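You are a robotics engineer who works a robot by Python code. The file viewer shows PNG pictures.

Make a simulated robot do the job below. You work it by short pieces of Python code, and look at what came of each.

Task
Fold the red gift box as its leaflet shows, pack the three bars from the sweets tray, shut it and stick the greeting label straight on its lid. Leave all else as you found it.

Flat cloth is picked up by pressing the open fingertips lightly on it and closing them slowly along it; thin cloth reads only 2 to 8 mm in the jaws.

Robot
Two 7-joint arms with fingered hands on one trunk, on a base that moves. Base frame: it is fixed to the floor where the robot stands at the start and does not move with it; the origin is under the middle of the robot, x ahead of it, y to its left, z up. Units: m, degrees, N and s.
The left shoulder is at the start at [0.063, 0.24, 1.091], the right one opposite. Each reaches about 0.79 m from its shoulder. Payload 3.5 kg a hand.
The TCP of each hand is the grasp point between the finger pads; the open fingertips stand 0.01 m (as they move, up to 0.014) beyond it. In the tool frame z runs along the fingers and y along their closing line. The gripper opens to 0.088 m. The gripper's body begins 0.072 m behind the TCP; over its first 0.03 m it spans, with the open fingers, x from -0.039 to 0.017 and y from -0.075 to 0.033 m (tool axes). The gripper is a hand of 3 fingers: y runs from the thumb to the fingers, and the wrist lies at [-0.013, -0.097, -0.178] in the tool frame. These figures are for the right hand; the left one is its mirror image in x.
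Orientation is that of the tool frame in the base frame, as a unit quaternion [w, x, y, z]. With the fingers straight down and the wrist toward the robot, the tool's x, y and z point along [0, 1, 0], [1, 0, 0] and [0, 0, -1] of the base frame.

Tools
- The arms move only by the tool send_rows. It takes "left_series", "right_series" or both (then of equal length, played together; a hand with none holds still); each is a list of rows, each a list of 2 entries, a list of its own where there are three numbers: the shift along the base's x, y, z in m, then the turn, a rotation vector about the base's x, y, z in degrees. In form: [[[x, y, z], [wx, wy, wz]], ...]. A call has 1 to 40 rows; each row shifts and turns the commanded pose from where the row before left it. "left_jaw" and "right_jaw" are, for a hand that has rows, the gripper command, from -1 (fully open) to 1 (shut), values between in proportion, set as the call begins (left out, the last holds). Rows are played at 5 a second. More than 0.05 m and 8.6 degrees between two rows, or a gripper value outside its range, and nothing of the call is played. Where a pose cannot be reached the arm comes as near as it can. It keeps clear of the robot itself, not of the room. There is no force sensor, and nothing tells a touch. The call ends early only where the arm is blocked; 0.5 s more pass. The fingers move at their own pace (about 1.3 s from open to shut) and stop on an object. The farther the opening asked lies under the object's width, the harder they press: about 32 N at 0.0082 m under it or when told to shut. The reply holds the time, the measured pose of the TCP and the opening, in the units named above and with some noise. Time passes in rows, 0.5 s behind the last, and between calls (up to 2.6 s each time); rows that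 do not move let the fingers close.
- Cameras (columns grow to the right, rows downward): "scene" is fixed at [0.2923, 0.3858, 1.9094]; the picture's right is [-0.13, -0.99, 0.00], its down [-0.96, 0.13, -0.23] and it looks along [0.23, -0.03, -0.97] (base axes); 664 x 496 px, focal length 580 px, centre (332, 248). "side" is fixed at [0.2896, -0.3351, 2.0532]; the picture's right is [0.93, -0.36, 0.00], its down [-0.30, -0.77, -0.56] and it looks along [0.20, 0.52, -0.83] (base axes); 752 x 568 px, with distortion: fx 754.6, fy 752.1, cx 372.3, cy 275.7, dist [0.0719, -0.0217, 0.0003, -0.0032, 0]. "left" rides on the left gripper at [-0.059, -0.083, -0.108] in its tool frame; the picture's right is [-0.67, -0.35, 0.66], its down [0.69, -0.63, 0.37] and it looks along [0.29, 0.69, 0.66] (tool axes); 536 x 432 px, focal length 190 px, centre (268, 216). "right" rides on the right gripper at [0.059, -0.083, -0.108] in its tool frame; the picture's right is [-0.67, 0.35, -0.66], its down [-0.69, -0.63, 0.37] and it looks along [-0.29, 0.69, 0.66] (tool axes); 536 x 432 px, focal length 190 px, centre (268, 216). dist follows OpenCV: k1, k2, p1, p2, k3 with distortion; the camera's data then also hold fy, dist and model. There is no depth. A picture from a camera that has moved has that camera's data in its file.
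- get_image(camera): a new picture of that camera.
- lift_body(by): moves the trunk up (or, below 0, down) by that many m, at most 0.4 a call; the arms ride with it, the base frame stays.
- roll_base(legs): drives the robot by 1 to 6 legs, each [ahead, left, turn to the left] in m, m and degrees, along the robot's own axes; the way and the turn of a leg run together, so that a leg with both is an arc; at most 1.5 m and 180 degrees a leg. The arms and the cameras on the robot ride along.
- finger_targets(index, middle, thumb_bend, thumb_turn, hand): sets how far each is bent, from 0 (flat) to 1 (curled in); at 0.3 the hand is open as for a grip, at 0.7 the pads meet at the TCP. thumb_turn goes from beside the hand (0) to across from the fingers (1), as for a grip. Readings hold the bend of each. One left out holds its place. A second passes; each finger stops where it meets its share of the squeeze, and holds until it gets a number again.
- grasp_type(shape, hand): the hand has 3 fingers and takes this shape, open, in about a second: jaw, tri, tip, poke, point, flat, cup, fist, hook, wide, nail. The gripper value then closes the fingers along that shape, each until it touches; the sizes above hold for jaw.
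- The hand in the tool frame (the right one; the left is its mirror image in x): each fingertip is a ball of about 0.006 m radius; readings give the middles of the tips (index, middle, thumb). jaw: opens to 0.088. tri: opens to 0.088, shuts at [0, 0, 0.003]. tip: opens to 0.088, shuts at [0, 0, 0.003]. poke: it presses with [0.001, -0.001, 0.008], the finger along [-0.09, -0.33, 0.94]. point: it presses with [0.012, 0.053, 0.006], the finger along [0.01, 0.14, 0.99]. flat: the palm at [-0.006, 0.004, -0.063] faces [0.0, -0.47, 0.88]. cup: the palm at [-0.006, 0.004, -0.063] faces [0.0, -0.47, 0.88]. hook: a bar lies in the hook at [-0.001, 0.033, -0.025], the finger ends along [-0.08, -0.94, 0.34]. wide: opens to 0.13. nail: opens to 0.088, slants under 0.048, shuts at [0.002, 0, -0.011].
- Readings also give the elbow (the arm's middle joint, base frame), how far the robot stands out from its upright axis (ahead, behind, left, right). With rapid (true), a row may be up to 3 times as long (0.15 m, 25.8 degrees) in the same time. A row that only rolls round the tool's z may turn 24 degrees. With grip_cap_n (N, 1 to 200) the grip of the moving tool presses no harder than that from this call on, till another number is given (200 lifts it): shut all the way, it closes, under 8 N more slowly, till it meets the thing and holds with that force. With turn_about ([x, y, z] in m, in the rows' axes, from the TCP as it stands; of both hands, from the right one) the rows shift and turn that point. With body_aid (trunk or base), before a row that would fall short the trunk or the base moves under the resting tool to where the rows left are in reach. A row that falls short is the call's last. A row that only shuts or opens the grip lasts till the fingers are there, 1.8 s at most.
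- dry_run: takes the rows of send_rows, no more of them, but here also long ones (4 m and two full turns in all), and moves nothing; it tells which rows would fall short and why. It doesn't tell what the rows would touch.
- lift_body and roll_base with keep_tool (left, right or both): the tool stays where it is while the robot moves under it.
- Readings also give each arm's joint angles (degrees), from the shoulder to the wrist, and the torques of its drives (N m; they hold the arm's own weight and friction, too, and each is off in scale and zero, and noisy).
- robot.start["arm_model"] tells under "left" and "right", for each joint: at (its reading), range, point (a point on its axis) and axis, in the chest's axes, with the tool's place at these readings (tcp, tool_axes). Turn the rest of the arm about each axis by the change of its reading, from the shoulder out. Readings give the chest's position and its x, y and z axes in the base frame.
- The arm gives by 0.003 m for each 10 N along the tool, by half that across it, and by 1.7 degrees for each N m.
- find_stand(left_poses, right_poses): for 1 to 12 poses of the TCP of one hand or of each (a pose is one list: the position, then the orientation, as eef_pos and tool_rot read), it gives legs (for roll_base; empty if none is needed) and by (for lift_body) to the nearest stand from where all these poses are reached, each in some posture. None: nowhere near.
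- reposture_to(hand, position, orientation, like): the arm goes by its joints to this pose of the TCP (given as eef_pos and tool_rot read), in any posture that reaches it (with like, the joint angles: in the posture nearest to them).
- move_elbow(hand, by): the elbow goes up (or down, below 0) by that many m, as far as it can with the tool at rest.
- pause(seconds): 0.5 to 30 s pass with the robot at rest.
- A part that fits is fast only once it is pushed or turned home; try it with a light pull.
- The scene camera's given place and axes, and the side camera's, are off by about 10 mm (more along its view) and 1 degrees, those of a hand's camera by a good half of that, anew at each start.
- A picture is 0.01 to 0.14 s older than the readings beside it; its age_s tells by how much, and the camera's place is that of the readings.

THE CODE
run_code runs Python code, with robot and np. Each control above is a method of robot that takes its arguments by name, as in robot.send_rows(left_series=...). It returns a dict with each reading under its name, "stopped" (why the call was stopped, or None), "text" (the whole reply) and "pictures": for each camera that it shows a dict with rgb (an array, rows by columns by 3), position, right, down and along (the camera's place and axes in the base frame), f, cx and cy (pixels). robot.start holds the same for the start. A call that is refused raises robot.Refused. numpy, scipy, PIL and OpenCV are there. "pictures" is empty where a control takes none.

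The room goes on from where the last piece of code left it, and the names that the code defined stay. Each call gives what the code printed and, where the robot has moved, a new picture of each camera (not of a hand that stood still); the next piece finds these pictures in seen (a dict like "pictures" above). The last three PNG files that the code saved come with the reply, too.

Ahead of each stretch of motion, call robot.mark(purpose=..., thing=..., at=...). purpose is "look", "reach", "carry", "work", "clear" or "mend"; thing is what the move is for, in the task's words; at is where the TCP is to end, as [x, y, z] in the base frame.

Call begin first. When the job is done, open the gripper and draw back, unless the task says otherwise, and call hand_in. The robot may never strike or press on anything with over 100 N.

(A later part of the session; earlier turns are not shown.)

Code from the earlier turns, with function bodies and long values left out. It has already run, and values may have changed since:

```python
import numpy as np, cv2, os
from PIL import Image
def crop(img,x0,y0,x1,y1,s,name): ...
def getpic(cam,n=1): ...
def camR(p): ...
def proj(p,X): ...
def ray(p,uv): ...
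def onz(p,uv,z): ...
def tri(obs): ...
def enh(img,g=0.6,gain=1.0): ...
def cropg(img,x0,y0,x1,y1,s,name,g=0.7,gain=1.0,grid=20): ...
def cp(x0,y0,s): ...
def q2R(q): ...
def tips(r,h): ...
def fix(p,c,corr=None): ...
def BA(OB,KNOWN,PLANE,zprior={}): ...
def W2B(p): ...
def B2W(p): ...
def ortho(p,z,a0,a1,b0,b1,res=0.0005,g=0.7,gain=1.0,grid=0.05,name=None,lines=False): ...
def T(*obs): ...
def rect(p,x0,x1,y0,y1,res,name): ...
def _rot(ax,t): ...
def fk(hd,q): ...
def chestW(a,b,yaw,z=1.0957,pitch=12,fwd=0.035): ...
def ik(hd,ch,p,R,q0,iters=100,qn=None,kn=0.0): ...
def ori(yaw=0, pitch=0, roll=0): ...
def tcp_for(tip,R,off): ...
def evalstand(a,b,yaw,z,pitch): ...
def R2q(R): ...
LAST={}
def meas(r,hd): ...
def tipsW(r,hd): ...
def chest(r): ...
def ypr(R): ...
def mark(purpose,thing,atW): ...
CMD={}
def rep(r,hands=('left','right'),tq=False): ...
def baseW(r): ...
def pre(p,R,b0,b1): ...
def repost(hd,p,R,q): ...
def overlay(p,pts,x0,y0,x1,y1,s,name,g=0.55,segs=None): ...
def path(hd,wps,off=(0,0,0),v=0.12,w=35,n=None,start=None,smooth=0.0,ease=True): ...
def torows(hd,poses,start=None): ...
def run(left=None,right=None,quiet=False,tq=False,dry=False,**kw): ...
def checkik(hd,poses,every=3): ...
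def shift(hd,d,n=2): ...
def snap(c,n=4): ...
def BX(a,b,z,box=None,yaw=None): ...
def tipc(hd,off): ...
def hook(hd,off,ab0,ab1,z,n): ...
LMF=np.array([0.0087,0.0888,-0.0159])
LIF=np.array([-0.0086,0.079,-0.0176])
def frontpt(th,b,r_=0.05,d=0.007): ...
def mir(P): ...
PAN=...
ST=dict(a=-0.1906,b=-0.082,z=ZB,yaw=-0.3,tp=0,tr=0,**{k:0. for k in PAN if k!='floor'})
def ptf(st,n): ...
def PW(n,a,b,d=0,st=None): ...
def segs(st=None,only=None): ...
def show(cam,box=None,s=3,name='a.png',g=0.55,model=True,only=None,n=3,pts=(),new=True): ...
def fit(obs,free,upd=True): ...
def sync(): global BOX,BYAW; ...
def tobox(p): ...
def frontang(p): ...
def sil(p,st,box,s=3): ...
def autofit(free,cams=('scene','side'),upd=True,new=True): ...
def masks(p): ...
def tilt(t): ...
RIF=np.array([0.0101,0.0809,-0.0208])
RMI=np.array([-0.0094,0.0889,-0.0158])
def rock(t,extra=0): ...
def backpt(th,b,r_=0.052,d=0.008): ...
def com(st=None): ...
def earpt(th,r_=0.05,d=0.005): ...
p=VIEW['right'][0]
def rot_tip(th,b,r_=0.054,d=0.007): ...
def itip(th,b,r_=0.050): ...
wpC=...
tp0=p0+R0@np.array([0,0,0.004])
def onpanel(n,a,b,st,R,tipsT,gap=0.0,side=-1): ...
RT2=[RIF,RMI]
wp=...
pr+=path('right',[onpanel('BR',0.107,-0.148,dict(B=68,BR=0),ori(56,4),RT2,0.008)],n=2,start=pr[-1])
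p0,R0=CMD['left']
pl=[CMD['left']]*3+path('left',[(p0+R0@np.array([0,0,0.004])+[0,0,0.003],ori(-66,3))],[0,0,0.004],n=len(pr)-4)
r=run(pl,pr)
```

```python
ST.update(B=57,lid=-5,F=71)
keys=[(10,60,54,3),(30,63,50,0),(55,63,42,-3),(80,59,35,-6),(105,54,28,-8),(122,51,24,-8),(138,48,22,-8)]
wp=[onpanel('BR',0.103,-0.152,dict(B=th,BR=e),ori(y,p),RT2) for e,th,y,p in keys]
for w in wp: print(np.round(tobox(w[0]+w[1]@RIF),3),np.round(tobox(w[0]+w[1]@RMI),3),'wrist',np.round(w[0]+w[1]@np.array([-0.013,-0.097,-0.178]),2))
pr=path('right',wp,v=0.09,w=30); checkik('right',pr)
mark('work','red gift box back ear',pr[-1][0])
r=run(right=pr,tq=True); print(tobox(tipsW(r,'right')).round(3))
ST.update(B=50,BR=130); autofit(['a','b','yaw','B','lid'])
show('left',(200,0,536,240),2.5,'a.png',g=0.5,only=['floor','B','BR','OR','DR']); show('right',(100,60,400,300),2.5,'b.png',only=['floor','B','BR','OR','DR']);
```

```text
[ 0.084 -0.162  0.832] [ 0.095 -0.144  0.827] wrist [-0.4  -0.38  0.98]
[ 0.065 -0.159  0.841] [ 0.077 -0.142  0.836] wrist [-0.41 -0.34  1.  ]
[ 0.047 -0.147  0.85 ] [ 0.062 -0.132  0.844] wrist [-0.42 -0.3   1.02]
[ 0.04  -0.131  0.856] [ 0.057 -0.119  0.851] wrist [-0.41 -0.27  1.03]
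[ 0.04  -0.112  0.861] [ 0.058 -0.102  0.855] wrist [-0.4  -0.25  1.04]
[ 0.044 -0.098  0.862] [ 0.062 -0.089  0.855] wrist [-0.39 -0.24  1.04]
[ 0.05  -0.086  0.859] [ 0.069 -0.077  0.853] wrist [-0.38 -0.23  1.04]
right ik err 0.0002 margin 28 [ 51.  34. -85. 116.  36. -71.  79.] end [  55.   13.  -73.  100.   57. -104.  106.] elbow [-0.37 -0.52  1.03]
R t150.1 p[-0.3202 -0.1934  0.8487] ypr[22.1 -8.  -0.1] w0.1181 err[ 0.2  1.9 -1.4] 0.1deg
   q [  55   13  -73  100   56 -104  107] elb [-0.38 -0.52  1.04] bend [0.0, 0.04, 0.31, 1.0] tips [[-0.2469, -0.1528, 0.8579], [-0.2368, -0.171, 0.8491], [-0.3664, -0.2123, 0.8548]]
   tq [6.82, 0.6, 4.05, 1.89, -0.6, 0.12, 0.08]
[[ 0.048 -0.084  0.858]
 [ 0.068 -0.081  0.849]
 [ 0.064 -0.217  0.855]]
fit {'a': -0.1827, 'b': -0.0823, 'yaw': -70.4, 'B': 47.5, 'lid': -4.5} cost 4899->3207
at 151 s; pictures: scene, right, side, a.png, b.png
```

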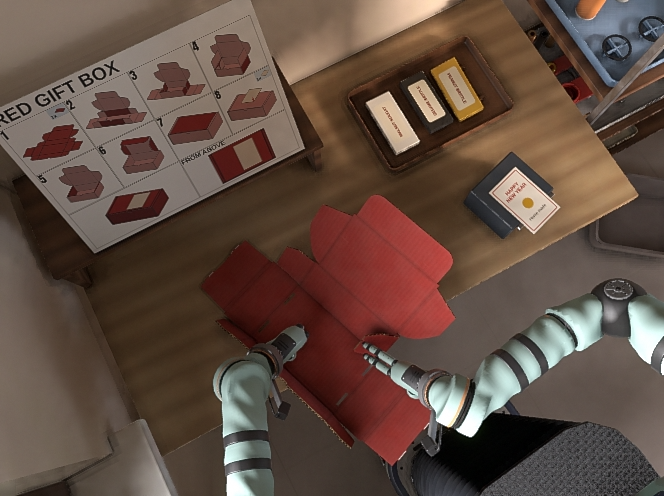

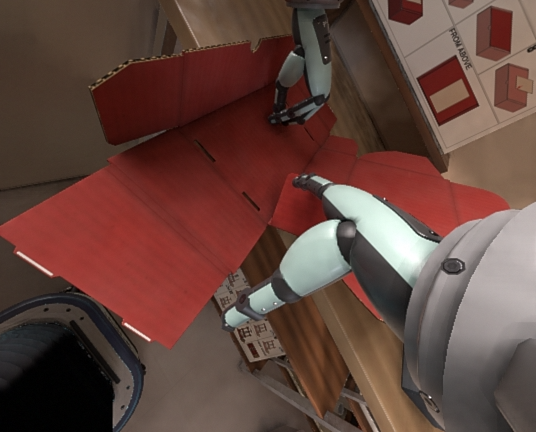

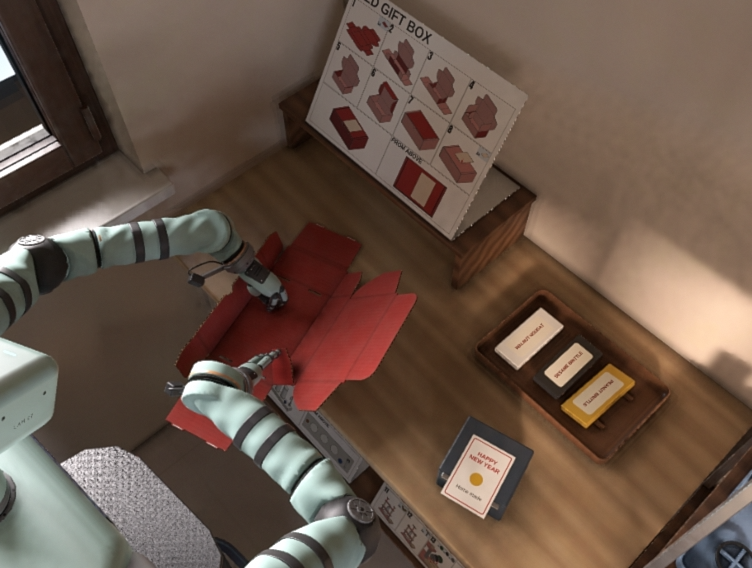

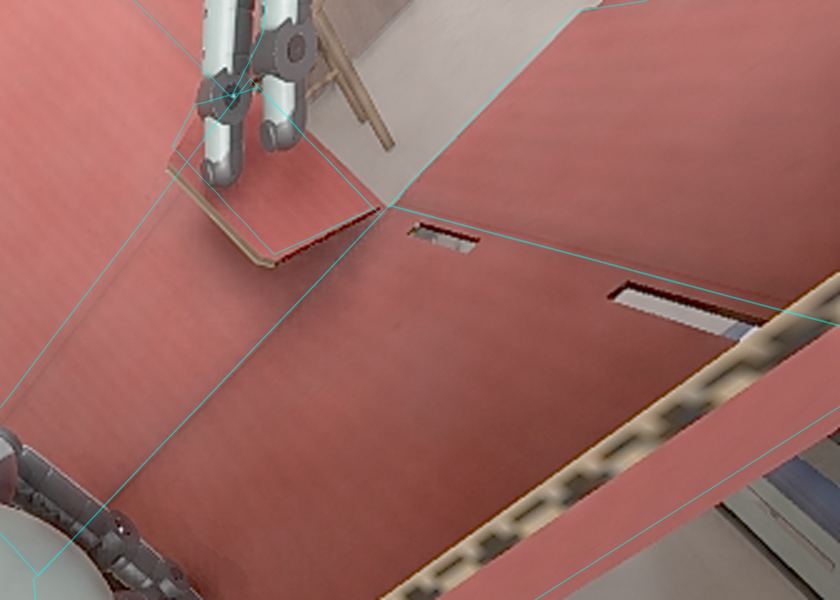

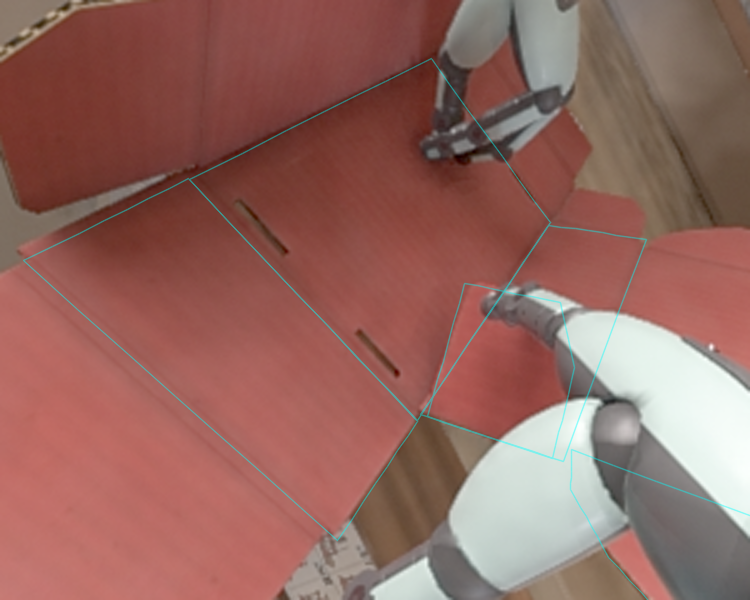

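```python
import inspect
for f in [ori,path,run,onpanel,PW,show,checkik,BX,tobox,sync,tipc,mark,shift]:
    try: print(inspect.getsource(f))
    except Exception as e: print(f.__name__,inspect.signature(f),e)
print(ST); print(PAN); print(RIF,RMI,LIF,LMF)
print(CMD)
```

```text
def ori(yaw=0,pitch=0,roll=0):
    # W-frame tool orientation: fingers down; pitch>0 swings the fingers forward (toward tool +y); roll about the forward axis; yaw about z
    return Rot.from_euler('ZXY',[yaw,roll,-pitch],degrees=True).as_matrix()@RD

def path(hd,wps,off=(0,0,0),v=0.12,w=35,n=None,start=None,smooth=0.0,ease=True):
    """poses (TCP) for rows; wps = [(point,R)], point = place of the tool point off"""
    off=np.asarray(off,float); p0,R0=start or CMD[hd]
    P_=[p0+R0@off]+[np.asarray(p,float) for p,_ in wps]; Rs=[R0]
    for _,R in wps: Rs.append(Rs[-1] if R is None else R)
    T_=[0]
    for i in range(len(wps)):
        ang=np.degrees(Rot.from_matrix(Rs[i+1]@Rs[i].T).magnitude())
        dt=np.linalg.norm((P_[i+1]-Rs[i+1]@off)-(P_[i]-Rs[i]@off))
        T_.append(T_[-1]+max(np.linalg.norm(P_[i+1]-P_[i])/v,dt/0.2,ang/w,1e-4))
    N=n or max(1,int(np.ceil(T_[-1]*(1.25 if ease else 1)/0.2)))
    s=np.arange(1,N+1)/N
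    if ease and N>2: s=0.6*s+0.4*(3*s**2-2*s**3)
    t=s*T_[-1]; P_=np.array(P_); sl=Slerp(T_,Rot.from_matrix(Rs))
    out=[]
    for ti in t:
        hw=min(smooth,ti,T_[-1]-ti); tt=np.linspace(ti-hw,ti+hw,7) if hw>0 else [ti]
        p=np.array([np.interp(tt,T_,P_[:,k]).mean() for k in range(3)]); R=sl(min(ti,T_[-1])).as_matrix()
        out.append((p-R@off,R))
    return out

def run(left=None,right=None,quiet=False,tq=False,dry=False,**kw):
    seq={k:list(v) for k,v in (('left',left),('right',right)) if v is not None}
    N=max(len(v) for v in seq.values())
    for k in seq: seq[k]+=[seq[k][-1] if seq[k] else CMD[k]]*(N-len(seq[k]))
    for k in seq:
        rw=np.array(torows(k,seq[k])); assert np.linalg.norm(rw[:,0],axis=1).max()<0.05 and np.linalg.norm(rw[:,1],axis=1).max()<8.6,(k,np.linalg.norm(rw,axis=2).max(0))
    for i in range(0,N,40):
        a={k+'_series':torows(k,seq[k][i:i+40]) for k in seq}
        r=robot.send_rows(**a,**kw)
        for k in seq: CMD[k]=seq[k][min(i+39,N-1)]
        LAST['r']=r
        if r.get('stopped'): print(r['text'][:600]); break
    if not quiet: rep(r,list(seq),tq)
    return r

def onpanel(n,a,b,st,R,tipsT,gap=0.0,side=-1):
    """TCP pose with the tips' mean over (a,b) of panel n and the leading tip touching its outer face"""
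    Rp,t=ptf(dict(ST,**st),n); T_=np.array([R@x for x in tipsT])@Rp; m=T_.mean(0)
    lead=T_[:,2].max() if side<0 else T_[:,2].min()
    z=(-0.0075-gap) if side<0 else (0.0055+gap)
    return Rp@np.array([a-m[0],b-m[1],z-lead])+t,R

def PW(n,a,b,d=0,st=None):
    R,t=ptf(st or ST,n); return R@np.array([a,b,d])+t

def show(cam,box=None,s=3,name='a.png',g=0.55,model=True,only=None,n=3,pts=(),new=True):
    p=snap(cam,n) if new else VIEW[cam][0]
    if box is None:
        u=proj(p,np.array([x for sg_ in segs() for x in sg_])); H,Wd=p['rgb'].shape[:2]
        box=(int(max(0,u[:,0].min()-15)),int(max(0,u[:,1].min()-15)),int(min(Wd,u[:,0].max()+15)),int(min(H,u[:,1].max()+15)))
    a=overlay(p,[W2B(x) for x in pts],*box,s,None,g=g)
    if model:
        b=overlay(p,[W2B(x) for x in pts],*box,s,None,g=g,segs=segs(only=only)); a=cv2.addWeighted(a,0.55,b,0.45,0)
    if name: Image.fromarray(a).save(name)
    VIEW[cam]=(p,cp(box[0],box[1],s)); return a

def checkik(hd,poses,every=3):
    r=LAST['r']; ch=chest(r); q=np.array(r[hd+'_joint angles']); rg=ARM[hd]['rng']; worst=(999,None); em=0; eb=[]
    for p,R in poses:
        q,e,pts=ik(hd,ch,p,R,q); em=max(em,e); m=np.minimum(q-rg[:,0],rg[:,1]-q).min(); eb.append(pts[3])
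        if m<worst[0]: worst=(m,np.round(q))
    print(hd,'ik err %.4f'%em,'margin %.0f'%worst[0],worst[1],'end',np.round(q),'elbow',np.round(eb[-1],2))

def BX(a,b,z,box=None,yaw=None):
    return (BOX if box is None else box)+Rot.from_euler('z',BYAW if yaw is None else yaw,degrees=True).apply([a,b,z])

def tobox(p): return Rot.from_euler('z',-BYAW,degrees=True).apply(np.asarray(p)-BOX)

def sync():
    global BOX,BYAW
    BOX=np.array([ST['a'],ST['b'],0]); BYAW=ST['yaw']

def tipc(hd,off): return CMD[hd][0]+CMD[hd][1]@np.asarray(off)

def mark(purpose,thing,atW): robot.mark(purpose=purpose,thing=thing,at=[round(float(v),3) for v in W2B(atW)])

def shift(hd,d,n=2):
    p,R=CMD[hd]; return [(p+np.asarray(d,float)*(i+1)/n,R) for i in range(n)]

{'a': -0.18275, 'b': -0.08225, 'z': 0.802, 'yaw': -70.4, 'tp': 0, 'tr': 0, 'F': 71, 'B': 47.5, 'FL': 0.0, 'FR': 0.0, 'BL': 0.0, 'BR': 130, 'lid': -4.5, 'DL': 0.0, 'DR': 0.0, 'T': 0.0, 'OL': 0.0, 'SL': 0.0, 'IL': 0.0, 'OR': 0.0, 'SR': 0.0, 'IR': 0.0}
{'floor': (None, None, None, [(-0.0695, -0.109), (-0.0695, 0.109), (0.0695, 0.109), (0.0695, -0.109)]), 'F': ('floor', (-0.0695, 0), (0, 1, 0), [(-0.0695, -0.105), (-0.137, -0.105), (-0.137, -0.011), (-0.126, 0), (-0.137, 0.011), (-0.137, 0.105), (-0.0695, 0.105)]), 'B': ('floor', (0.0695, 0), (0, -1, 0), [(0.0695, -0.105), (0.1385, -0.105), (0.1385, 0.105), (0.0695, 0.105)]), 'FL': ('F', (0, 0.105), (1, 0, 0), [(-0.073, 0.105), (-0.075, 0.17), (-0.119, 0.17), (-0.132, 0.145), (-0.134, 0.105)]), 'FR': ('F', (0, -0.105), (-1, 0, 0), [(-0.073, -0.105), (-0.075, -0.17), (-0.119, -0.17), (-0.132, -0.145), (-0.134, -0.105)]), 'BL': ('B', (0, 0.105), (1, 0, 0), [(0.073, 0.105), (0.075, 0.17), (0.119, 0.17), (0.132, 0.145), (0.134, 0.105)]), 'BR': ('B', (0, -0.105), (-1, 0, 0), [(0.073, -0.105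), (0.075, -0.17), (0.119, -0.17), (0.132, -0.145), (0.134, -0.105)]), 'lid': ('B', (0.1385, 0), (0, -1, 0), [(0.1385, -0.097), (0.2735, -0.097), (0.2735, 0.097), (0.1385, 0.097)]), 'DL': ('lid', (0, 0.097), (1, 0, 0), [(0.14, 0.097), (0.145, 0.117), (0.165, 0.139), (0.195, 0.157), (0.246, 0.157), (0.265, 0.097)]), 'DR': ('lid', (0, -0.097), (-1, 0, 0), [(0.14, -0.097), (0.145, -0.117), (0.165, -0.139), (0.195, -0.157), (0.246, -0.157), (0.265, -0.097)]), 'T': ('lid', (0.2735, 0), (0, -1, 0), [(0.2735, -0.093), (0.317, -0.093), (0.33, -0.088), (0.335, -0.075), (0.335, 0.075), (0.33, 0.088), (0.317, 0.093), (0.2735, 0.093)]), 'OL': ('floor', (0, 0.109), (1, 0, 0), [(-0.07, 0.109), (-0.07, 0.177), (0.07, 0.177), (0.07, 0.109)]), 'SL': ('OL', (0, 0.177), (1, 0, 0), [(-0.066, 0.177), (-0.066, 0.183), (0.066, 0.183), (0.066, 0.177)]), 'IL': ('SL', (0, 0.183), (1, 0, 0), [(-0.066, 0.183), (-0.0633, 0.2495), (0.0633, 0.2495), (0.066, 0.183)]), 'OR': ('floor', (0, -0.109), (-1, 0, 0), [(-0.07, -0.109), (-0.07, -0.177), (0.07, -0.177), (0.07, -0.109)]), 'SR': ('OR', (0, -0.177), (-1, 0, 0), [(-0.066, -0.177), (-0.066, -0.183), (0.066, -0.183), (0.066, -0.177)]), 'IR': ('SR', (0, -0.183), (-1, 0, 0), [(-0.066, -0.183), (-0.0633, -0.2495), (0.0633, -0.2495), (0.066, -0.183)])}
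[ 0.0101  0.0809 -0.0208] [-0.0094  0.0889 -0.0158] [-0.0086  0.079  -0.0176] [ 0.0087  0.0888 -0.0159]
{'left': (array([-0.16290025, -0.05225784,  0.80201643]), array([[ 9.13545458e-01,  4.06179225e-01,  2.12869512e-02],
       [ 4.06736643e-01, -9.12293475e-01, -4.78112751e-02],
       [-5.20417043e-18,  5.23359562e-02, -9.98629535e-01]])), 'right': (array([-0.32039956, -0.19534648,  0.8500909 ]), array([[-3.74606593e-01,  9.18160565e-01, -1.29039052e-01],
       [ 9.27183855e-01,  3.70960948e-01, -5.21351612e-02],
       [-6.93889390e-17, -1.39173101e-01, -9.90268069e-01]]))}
at 151 s; pictures: none, as the robot has not moved
```

```python
show('scene',name='a.png'); show('side',name='b.png'); 
p=snap('right',2); Image.fromarray(p['rgb']).resize((1072,864)).save('c.png')
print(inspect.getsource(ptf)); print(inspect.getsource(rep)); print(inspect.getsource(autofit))
```

```text
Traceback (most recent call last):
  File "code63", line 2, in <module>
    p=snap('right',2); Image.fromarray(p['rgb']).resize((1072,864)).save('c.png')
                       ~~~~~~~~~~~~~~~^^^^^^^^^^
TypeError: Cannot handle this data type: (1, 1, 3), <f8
at 151 s; pictures: a.png, b.png
```

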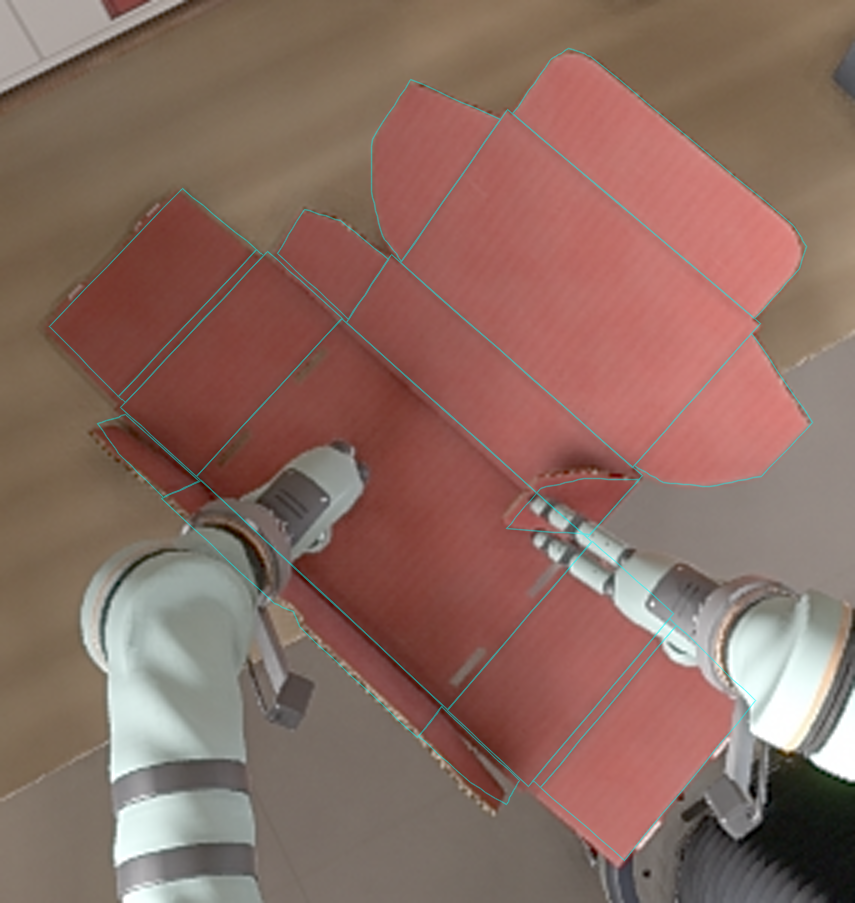

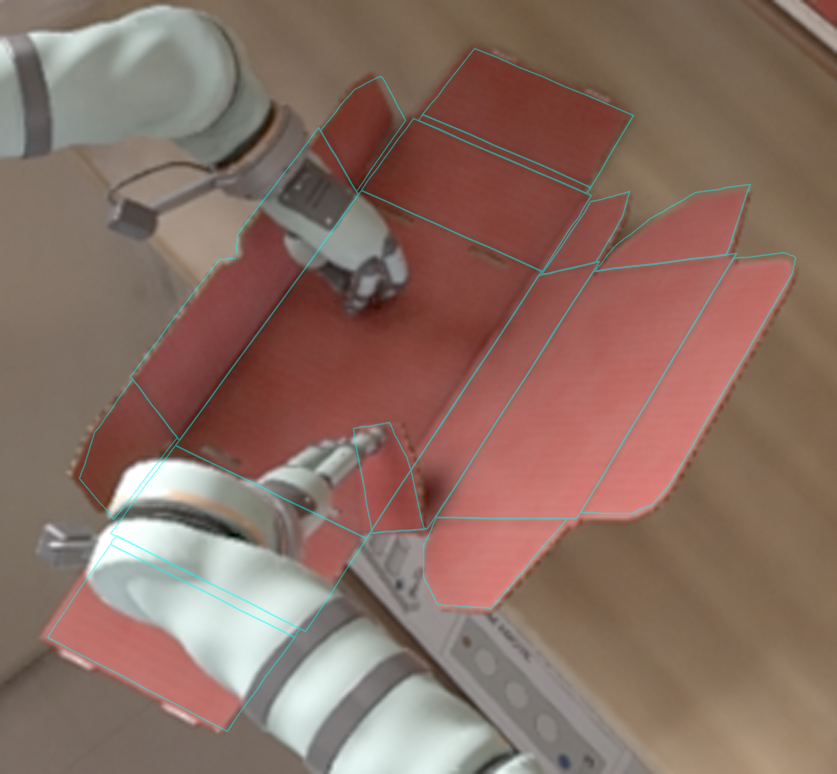

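```python
def hv(cam,name='c.png',s=2,g=0.6):
    p=snap(cam,2); im=(255*(np.clip(p['rgb'],0,255)/255)**g).astype(np.uint8); Image.fromarray(cv2.resize(im,None,fx=s,fy=s,interpolation=cv2.INTER_CUBIC)).save(name); return p
hv('right'); print(LAST['r']['text'][:2500])
```

```text
time_s: 150.1
left_eef_pos: [0.3824, 0.4485, 0.8099]
left_tool_rot: [0.025, 0.923, 0.383, 0.012]
left_width: 0.0
left_shape: jaw
left_bend: [0.73, 0.72, 0.76, 1.0]
left_fingertips: [[-0.0051, -0.0042, 0.0014], [0.0097, 0.0002, 0.0007], [0.0022, 0.0016, -0.0007]]
left_joint angles: [46.7, 43.3, -50.9, 64.1, 116.4, -60.3, -48.3]
left_joint torques: [6.06, 4.94, -0.28, -0.4, -0.82, -0.56, -0.26]
left_elbow: [0.044, 0.4969, 1.0717]
right_eef_pos: [0.2863, 0.2589, 0.8487]
right_tool_rot: [-0.027, 0.396, 0.916, -0.064]
right_width: 0.1181
right_shape: fingers
right_bend: [0.0, 0.04, 0.31, 1.0]
right_fingertips: [[0.0101, 0.0811, -0.0206], [-0.0106, 0.0848, -0.0123], [-0.0002, -0.0503, 0.0009]]
right_joint angles: [54.7, 13.4, -73.3, 99.9, 56.3, -104.4, 106.9]
right_joint torques: [6.82, 0.6, 4.05, 1.89, -0.6, 0.12, 0.08]
right_elbow: [0.3531, -0.0667, 1.0356]
right joints allow a turn about the tool's z of: [50.0, -160.0]
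trunk travel left (down, up): [-0.294, 0.16]
robot x, y, heading: [-0.0041, 0.0236, 26.4]
stands out: [0.568, 0.253, 0.471, 0.314]
chest position: [-0.0149, 0.0226, 1.2193]
chest axes: [[0.8948, 0.441, -0.07], [-0.4421, 0.897, -0.0005], [0.0626, 0.0314, 0.9975]]
at 151 s; pictures: c.png
```

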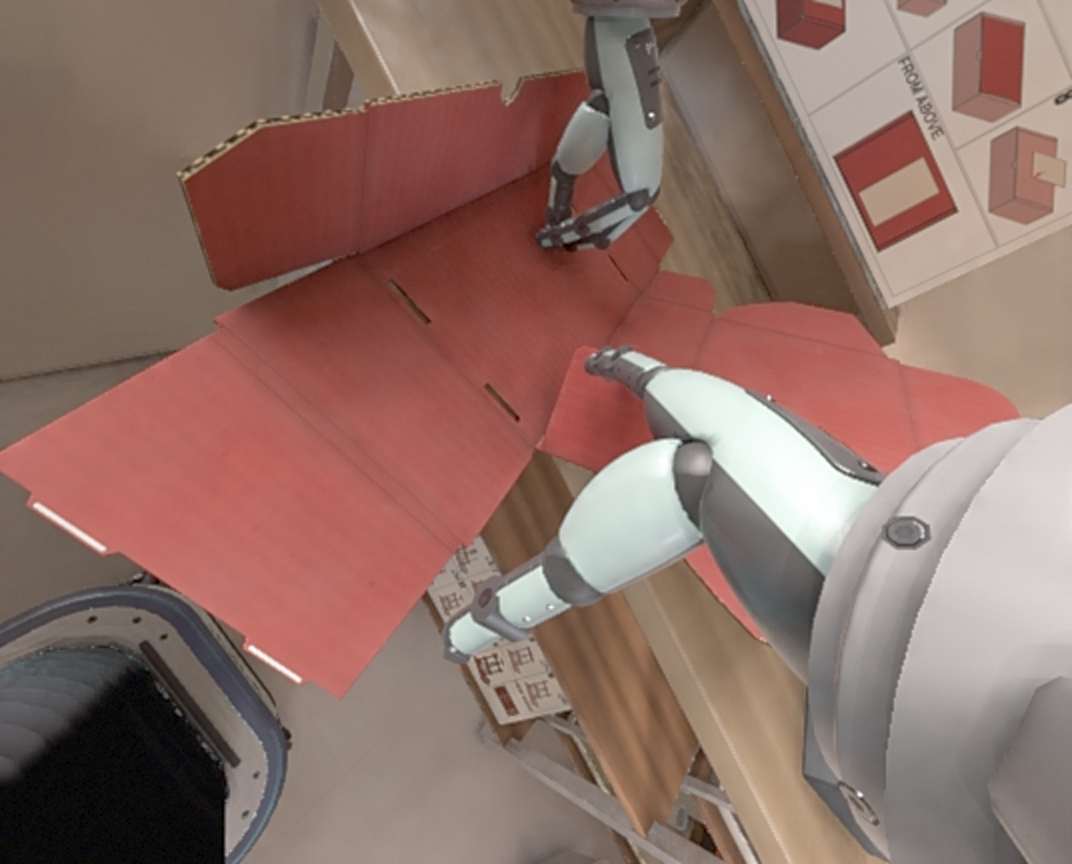

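```python
R0=CMD['right'][1]
def wp(pr,off): return (pr[0]+pr[1]@off,pr[1])
RM=(RIF+RMI)/2
w=[]
w.append(wp(onpanel('BR',0.103,-0.152,dict(B=52,BR=100),ori(22,-8),RT2,0.003),RM))
w.append(wp(onpanel('BR',0.103,-0.156,dict(B=56,BR=70),ori(24,-8),RT2,0.010),RM))
print([np.round(tobox(x[0]),3) for x in w])
Rf=ori(32,-12)
w.append((BX(-0.03,-0.165,0.878),Rf))
w.append((BX(-0.095,-0.160,0.882),Rf))
w.append((BX(-0.118,-0.155,0.862),Rf))
w.append(wp(onpanel('FR',-0.110,-0.150,dict(F=71,FR=0),Rf,RT2,0.008),RM))
print([np.round(tobox(x[0]),3) for x in w])
P1=path('right',w,off=RM,v=0.11,smooth=0.25)
arc=[(74,5),(78,25),(78,48),(75,70),(70,90),(66,108),(63,124),(61,140)]
w2=[wp(onpanel('FR',-0.108,-0.150,dict(F=f,FR=e),ori(32,-12+4*e/140),RT2,0.0),RM) for f,e in arc]
print([np.round(tobox(x[0]),3) for x in w2])
P2=path('right',w2,off=RM,v=0.06,start=P1[-1],smooth=0.15)
print(len(P1),len(P2))
checkik('right',P1); checkik('right',P1+P2)
d=robot.dry_run(right_series=torows('right',P1+P2)); print(d['text'][:1200])
```

```text
[array([ 0.051, -0.113,  0.859]), array([ 0.054, -0.14 ,  0.853])]
[array([ 0.051, -0.113,  0.859]), array([ 0.054, -0.14 ,  0.853]), array([-0.03 , -0.165,  0.878]), array([-0.095, -0.16 ,  0.882]), array([-0.118, -0.155,  0.862]), array([-0.104, -0.15 ,  0.833])]
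[array([-0.091, -0.151,  0.836]), array([-0.074, -0.153,  0.84 ]), array([-0.056, -0.148,  0.844]), array([-0.044, -0.135,  0.849]), array([-0.04 , -0.118,  0.854]), array([-0.043, -0.101,  0.856]), array([-0.049, -0.087,  0.855]), array([-0.057, -0.076,  0.853])]
16 14
right ik err 0.0002 margin 12 [  57.  -11.  -78.   84.   59. -108.  108.] end [  57.  -10.  -80.   82.   57. -103.  106.] elbow [-0.42 -0.4   1.03]
right ik err 0.0002 margin 12 [  57.  -11.  -78.   84.   59. -108.  108.] end [ 61.  -2. -76.  82.  55. -94.  96.] elbow [-0.39 -0.44  1.05]
every row is in reach
right fingertips at the last pose, as now bent (base frame): [[0.269, 0.41, 0.854], [0.29, 0.413, 0.856], [0.198, 0.298, 0.85]]
at 151 s; pictures: scene, side
```

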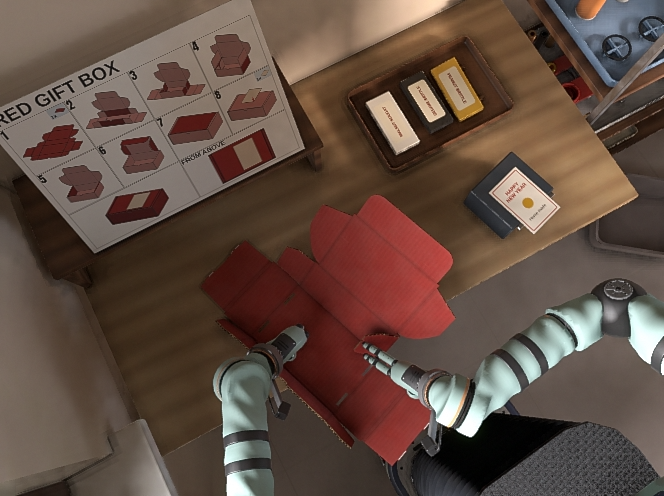

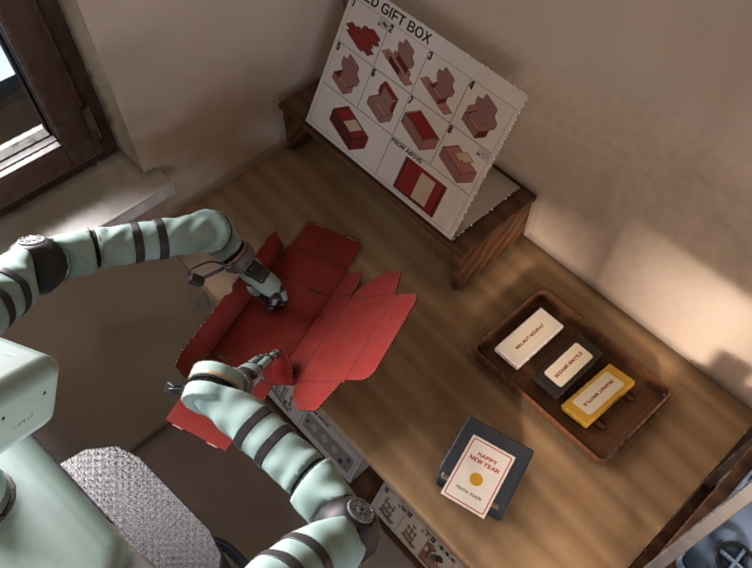

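```python
mark('reach','right front ear of the gift box',P1[-1][0])
r=run(right=P1)
ST.update(B=57,BR=72)
autofit(['a','b','yaw','F','B','BR','lid'])
show('scene',name='a.png'); show('side',name='b.png'); p=hv('right')
```

```text
R t154.2 p[-0.4329 -0.0795  0.8304] ypr[ 31.9 -11.8  -0.2] w0.1181 err[-0.4  1.3 -2.2] 0.3deg
   q [ 68  -9 -88  83  64 -96 114] elb [-0.39 -0.39  1.08] bend [0.0, 0.0, 0.31, 1.0] tips [[-0.3673, -0.0267, 0.8339], [-0.3503, -0.0383, 0.8283], [-0.4748, -0.1057, 0.8398]]
fit {'a': -0.183, 'b': -0.082, 'yaw': -70.6, 'F': 76.0, 'B': 48.5, 'BR': 72.0, 'lid': -8.5} cost 9173->2161
at 154 s; pictures: scene, right, side, a.png, b.png, c.png
```

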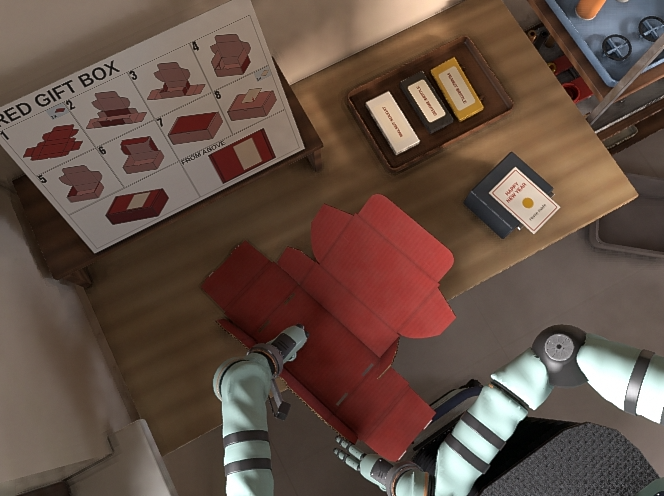

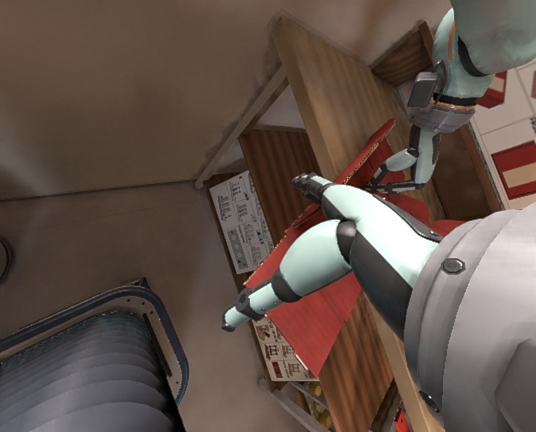

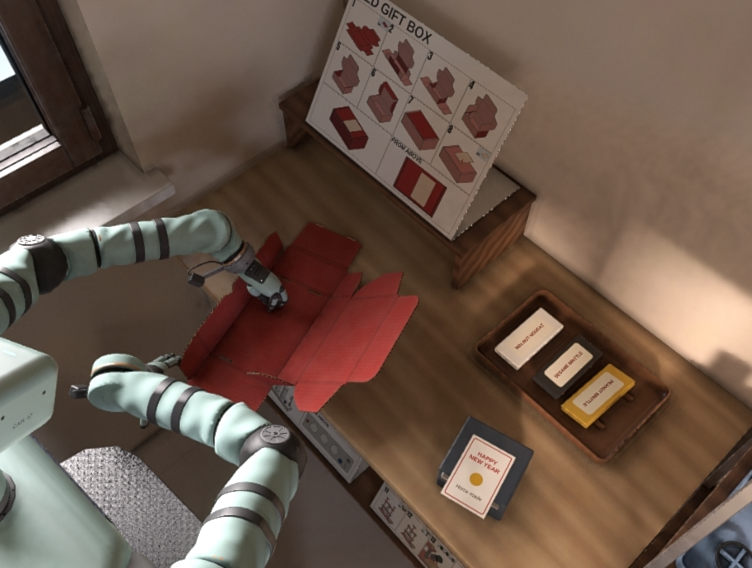

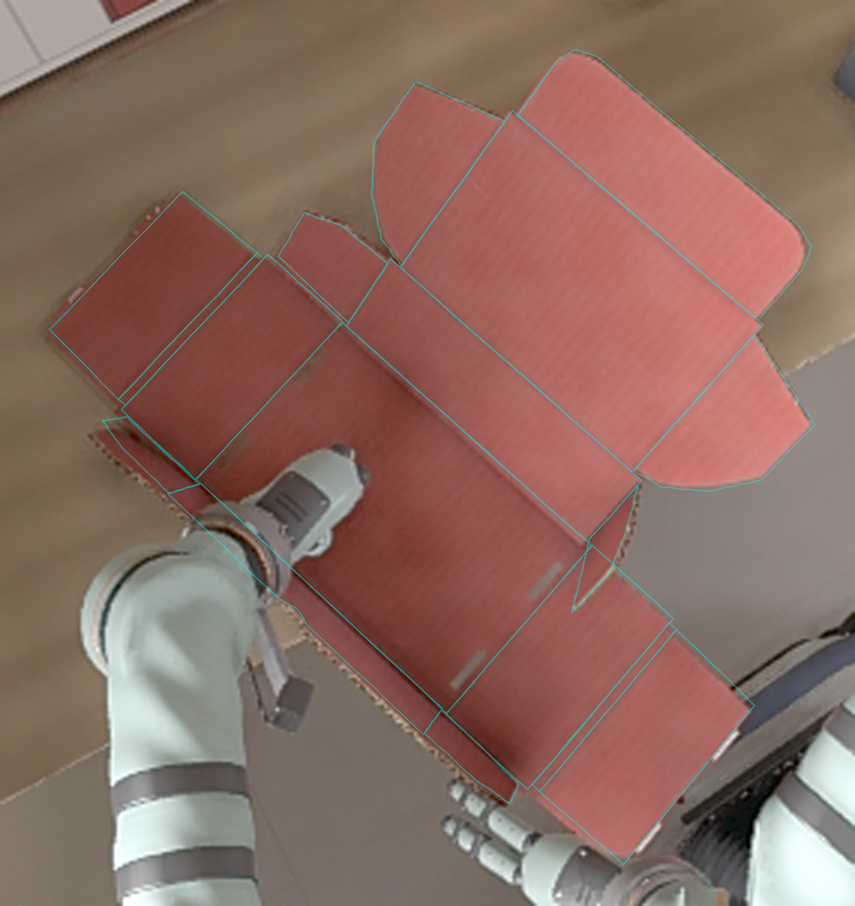

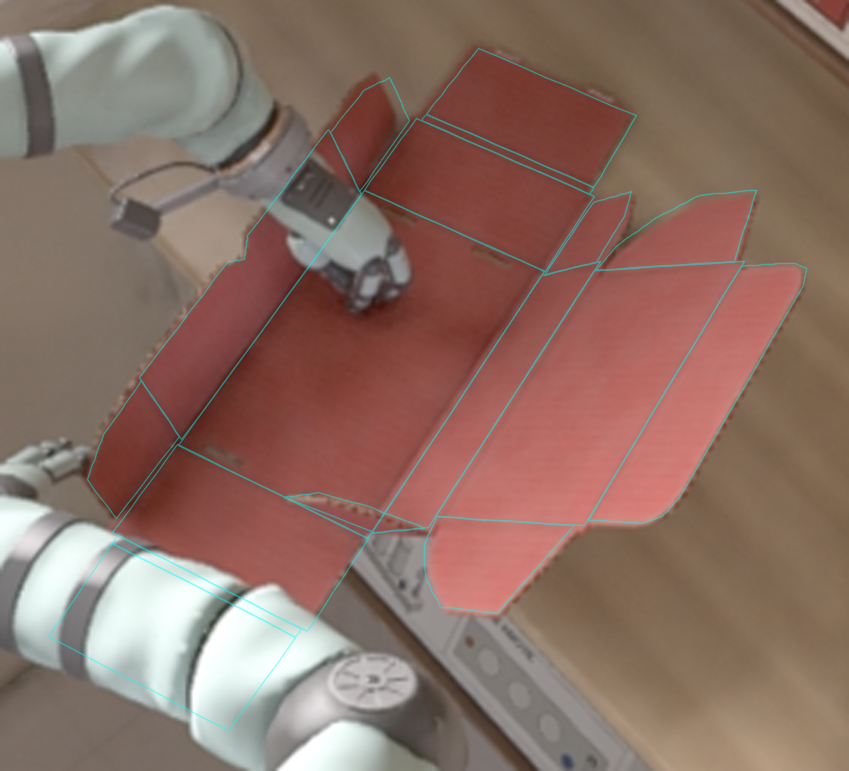

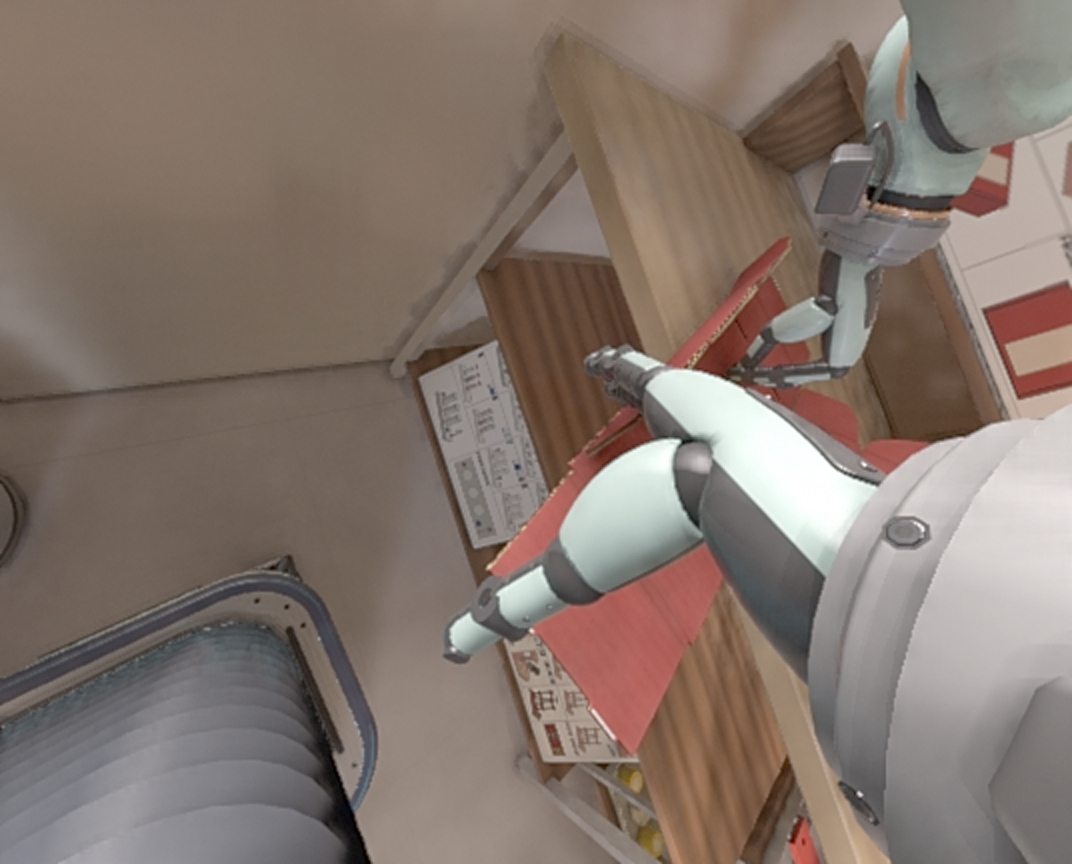

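```python
ST.update(F=73)
arc=[(75,5),(79,25),(79,48),(76,70),(72,90),(68,108),(65,124),(63,138)]
w2=[wp(onpanel('FR',-0.108,-0.150,dict(F=f,FR=e),ori(32,-12+4*e/140),RT2,0.0),RM) for f,e in arc]
P2=path('right',w2,off=RM,v=0.06,smooth=0.15)
mark('work','right front ear of the gift box',P2[-1][0])
r=run(right=P2)
print([np.round(tobox(x),4) for x in tipsW(r,'right')])
ST.update(F=65,FR=130)
autofit(['a','b','yaw','F','FR','B','lid'])
show('scene',name='a.png'); show('side',name='b.png'); p=hv('right')
```

```text
R t157.9 p[-0.3476 -0.1019  0.8435] ypr[32.  -8.  -0.3] w0.1177 err[-0.3  0.6 -3.1] 0.3deg
   q [ 70   0 -85  83  61 -88 103] elb [-0.36 -0.43  1.09] bend [0.01, 0.09, 0.31, 1.0] tips [[-0.2838, -0.0502, 0.852], [-0.2727, -0.0721, 0.8407], [-0.3898, -0.1285, 0.8496]]
[array([-0.0635, -0.0844,  0.852 ]), array([-0.0393, -0.0813,  0.8407]), array([-0.025 , -0.2105,  0.8496])]
fit {'a': -0.1835, 'b': -0.0795, 'yaw': -70.6, 'F': 64.5, 'FR': 133.0, 'B': 47.5, 'lid': -8.5} cost 3498->2999
at 158 s; pictures: scene, right, side, a.png, b.png, c.png
```

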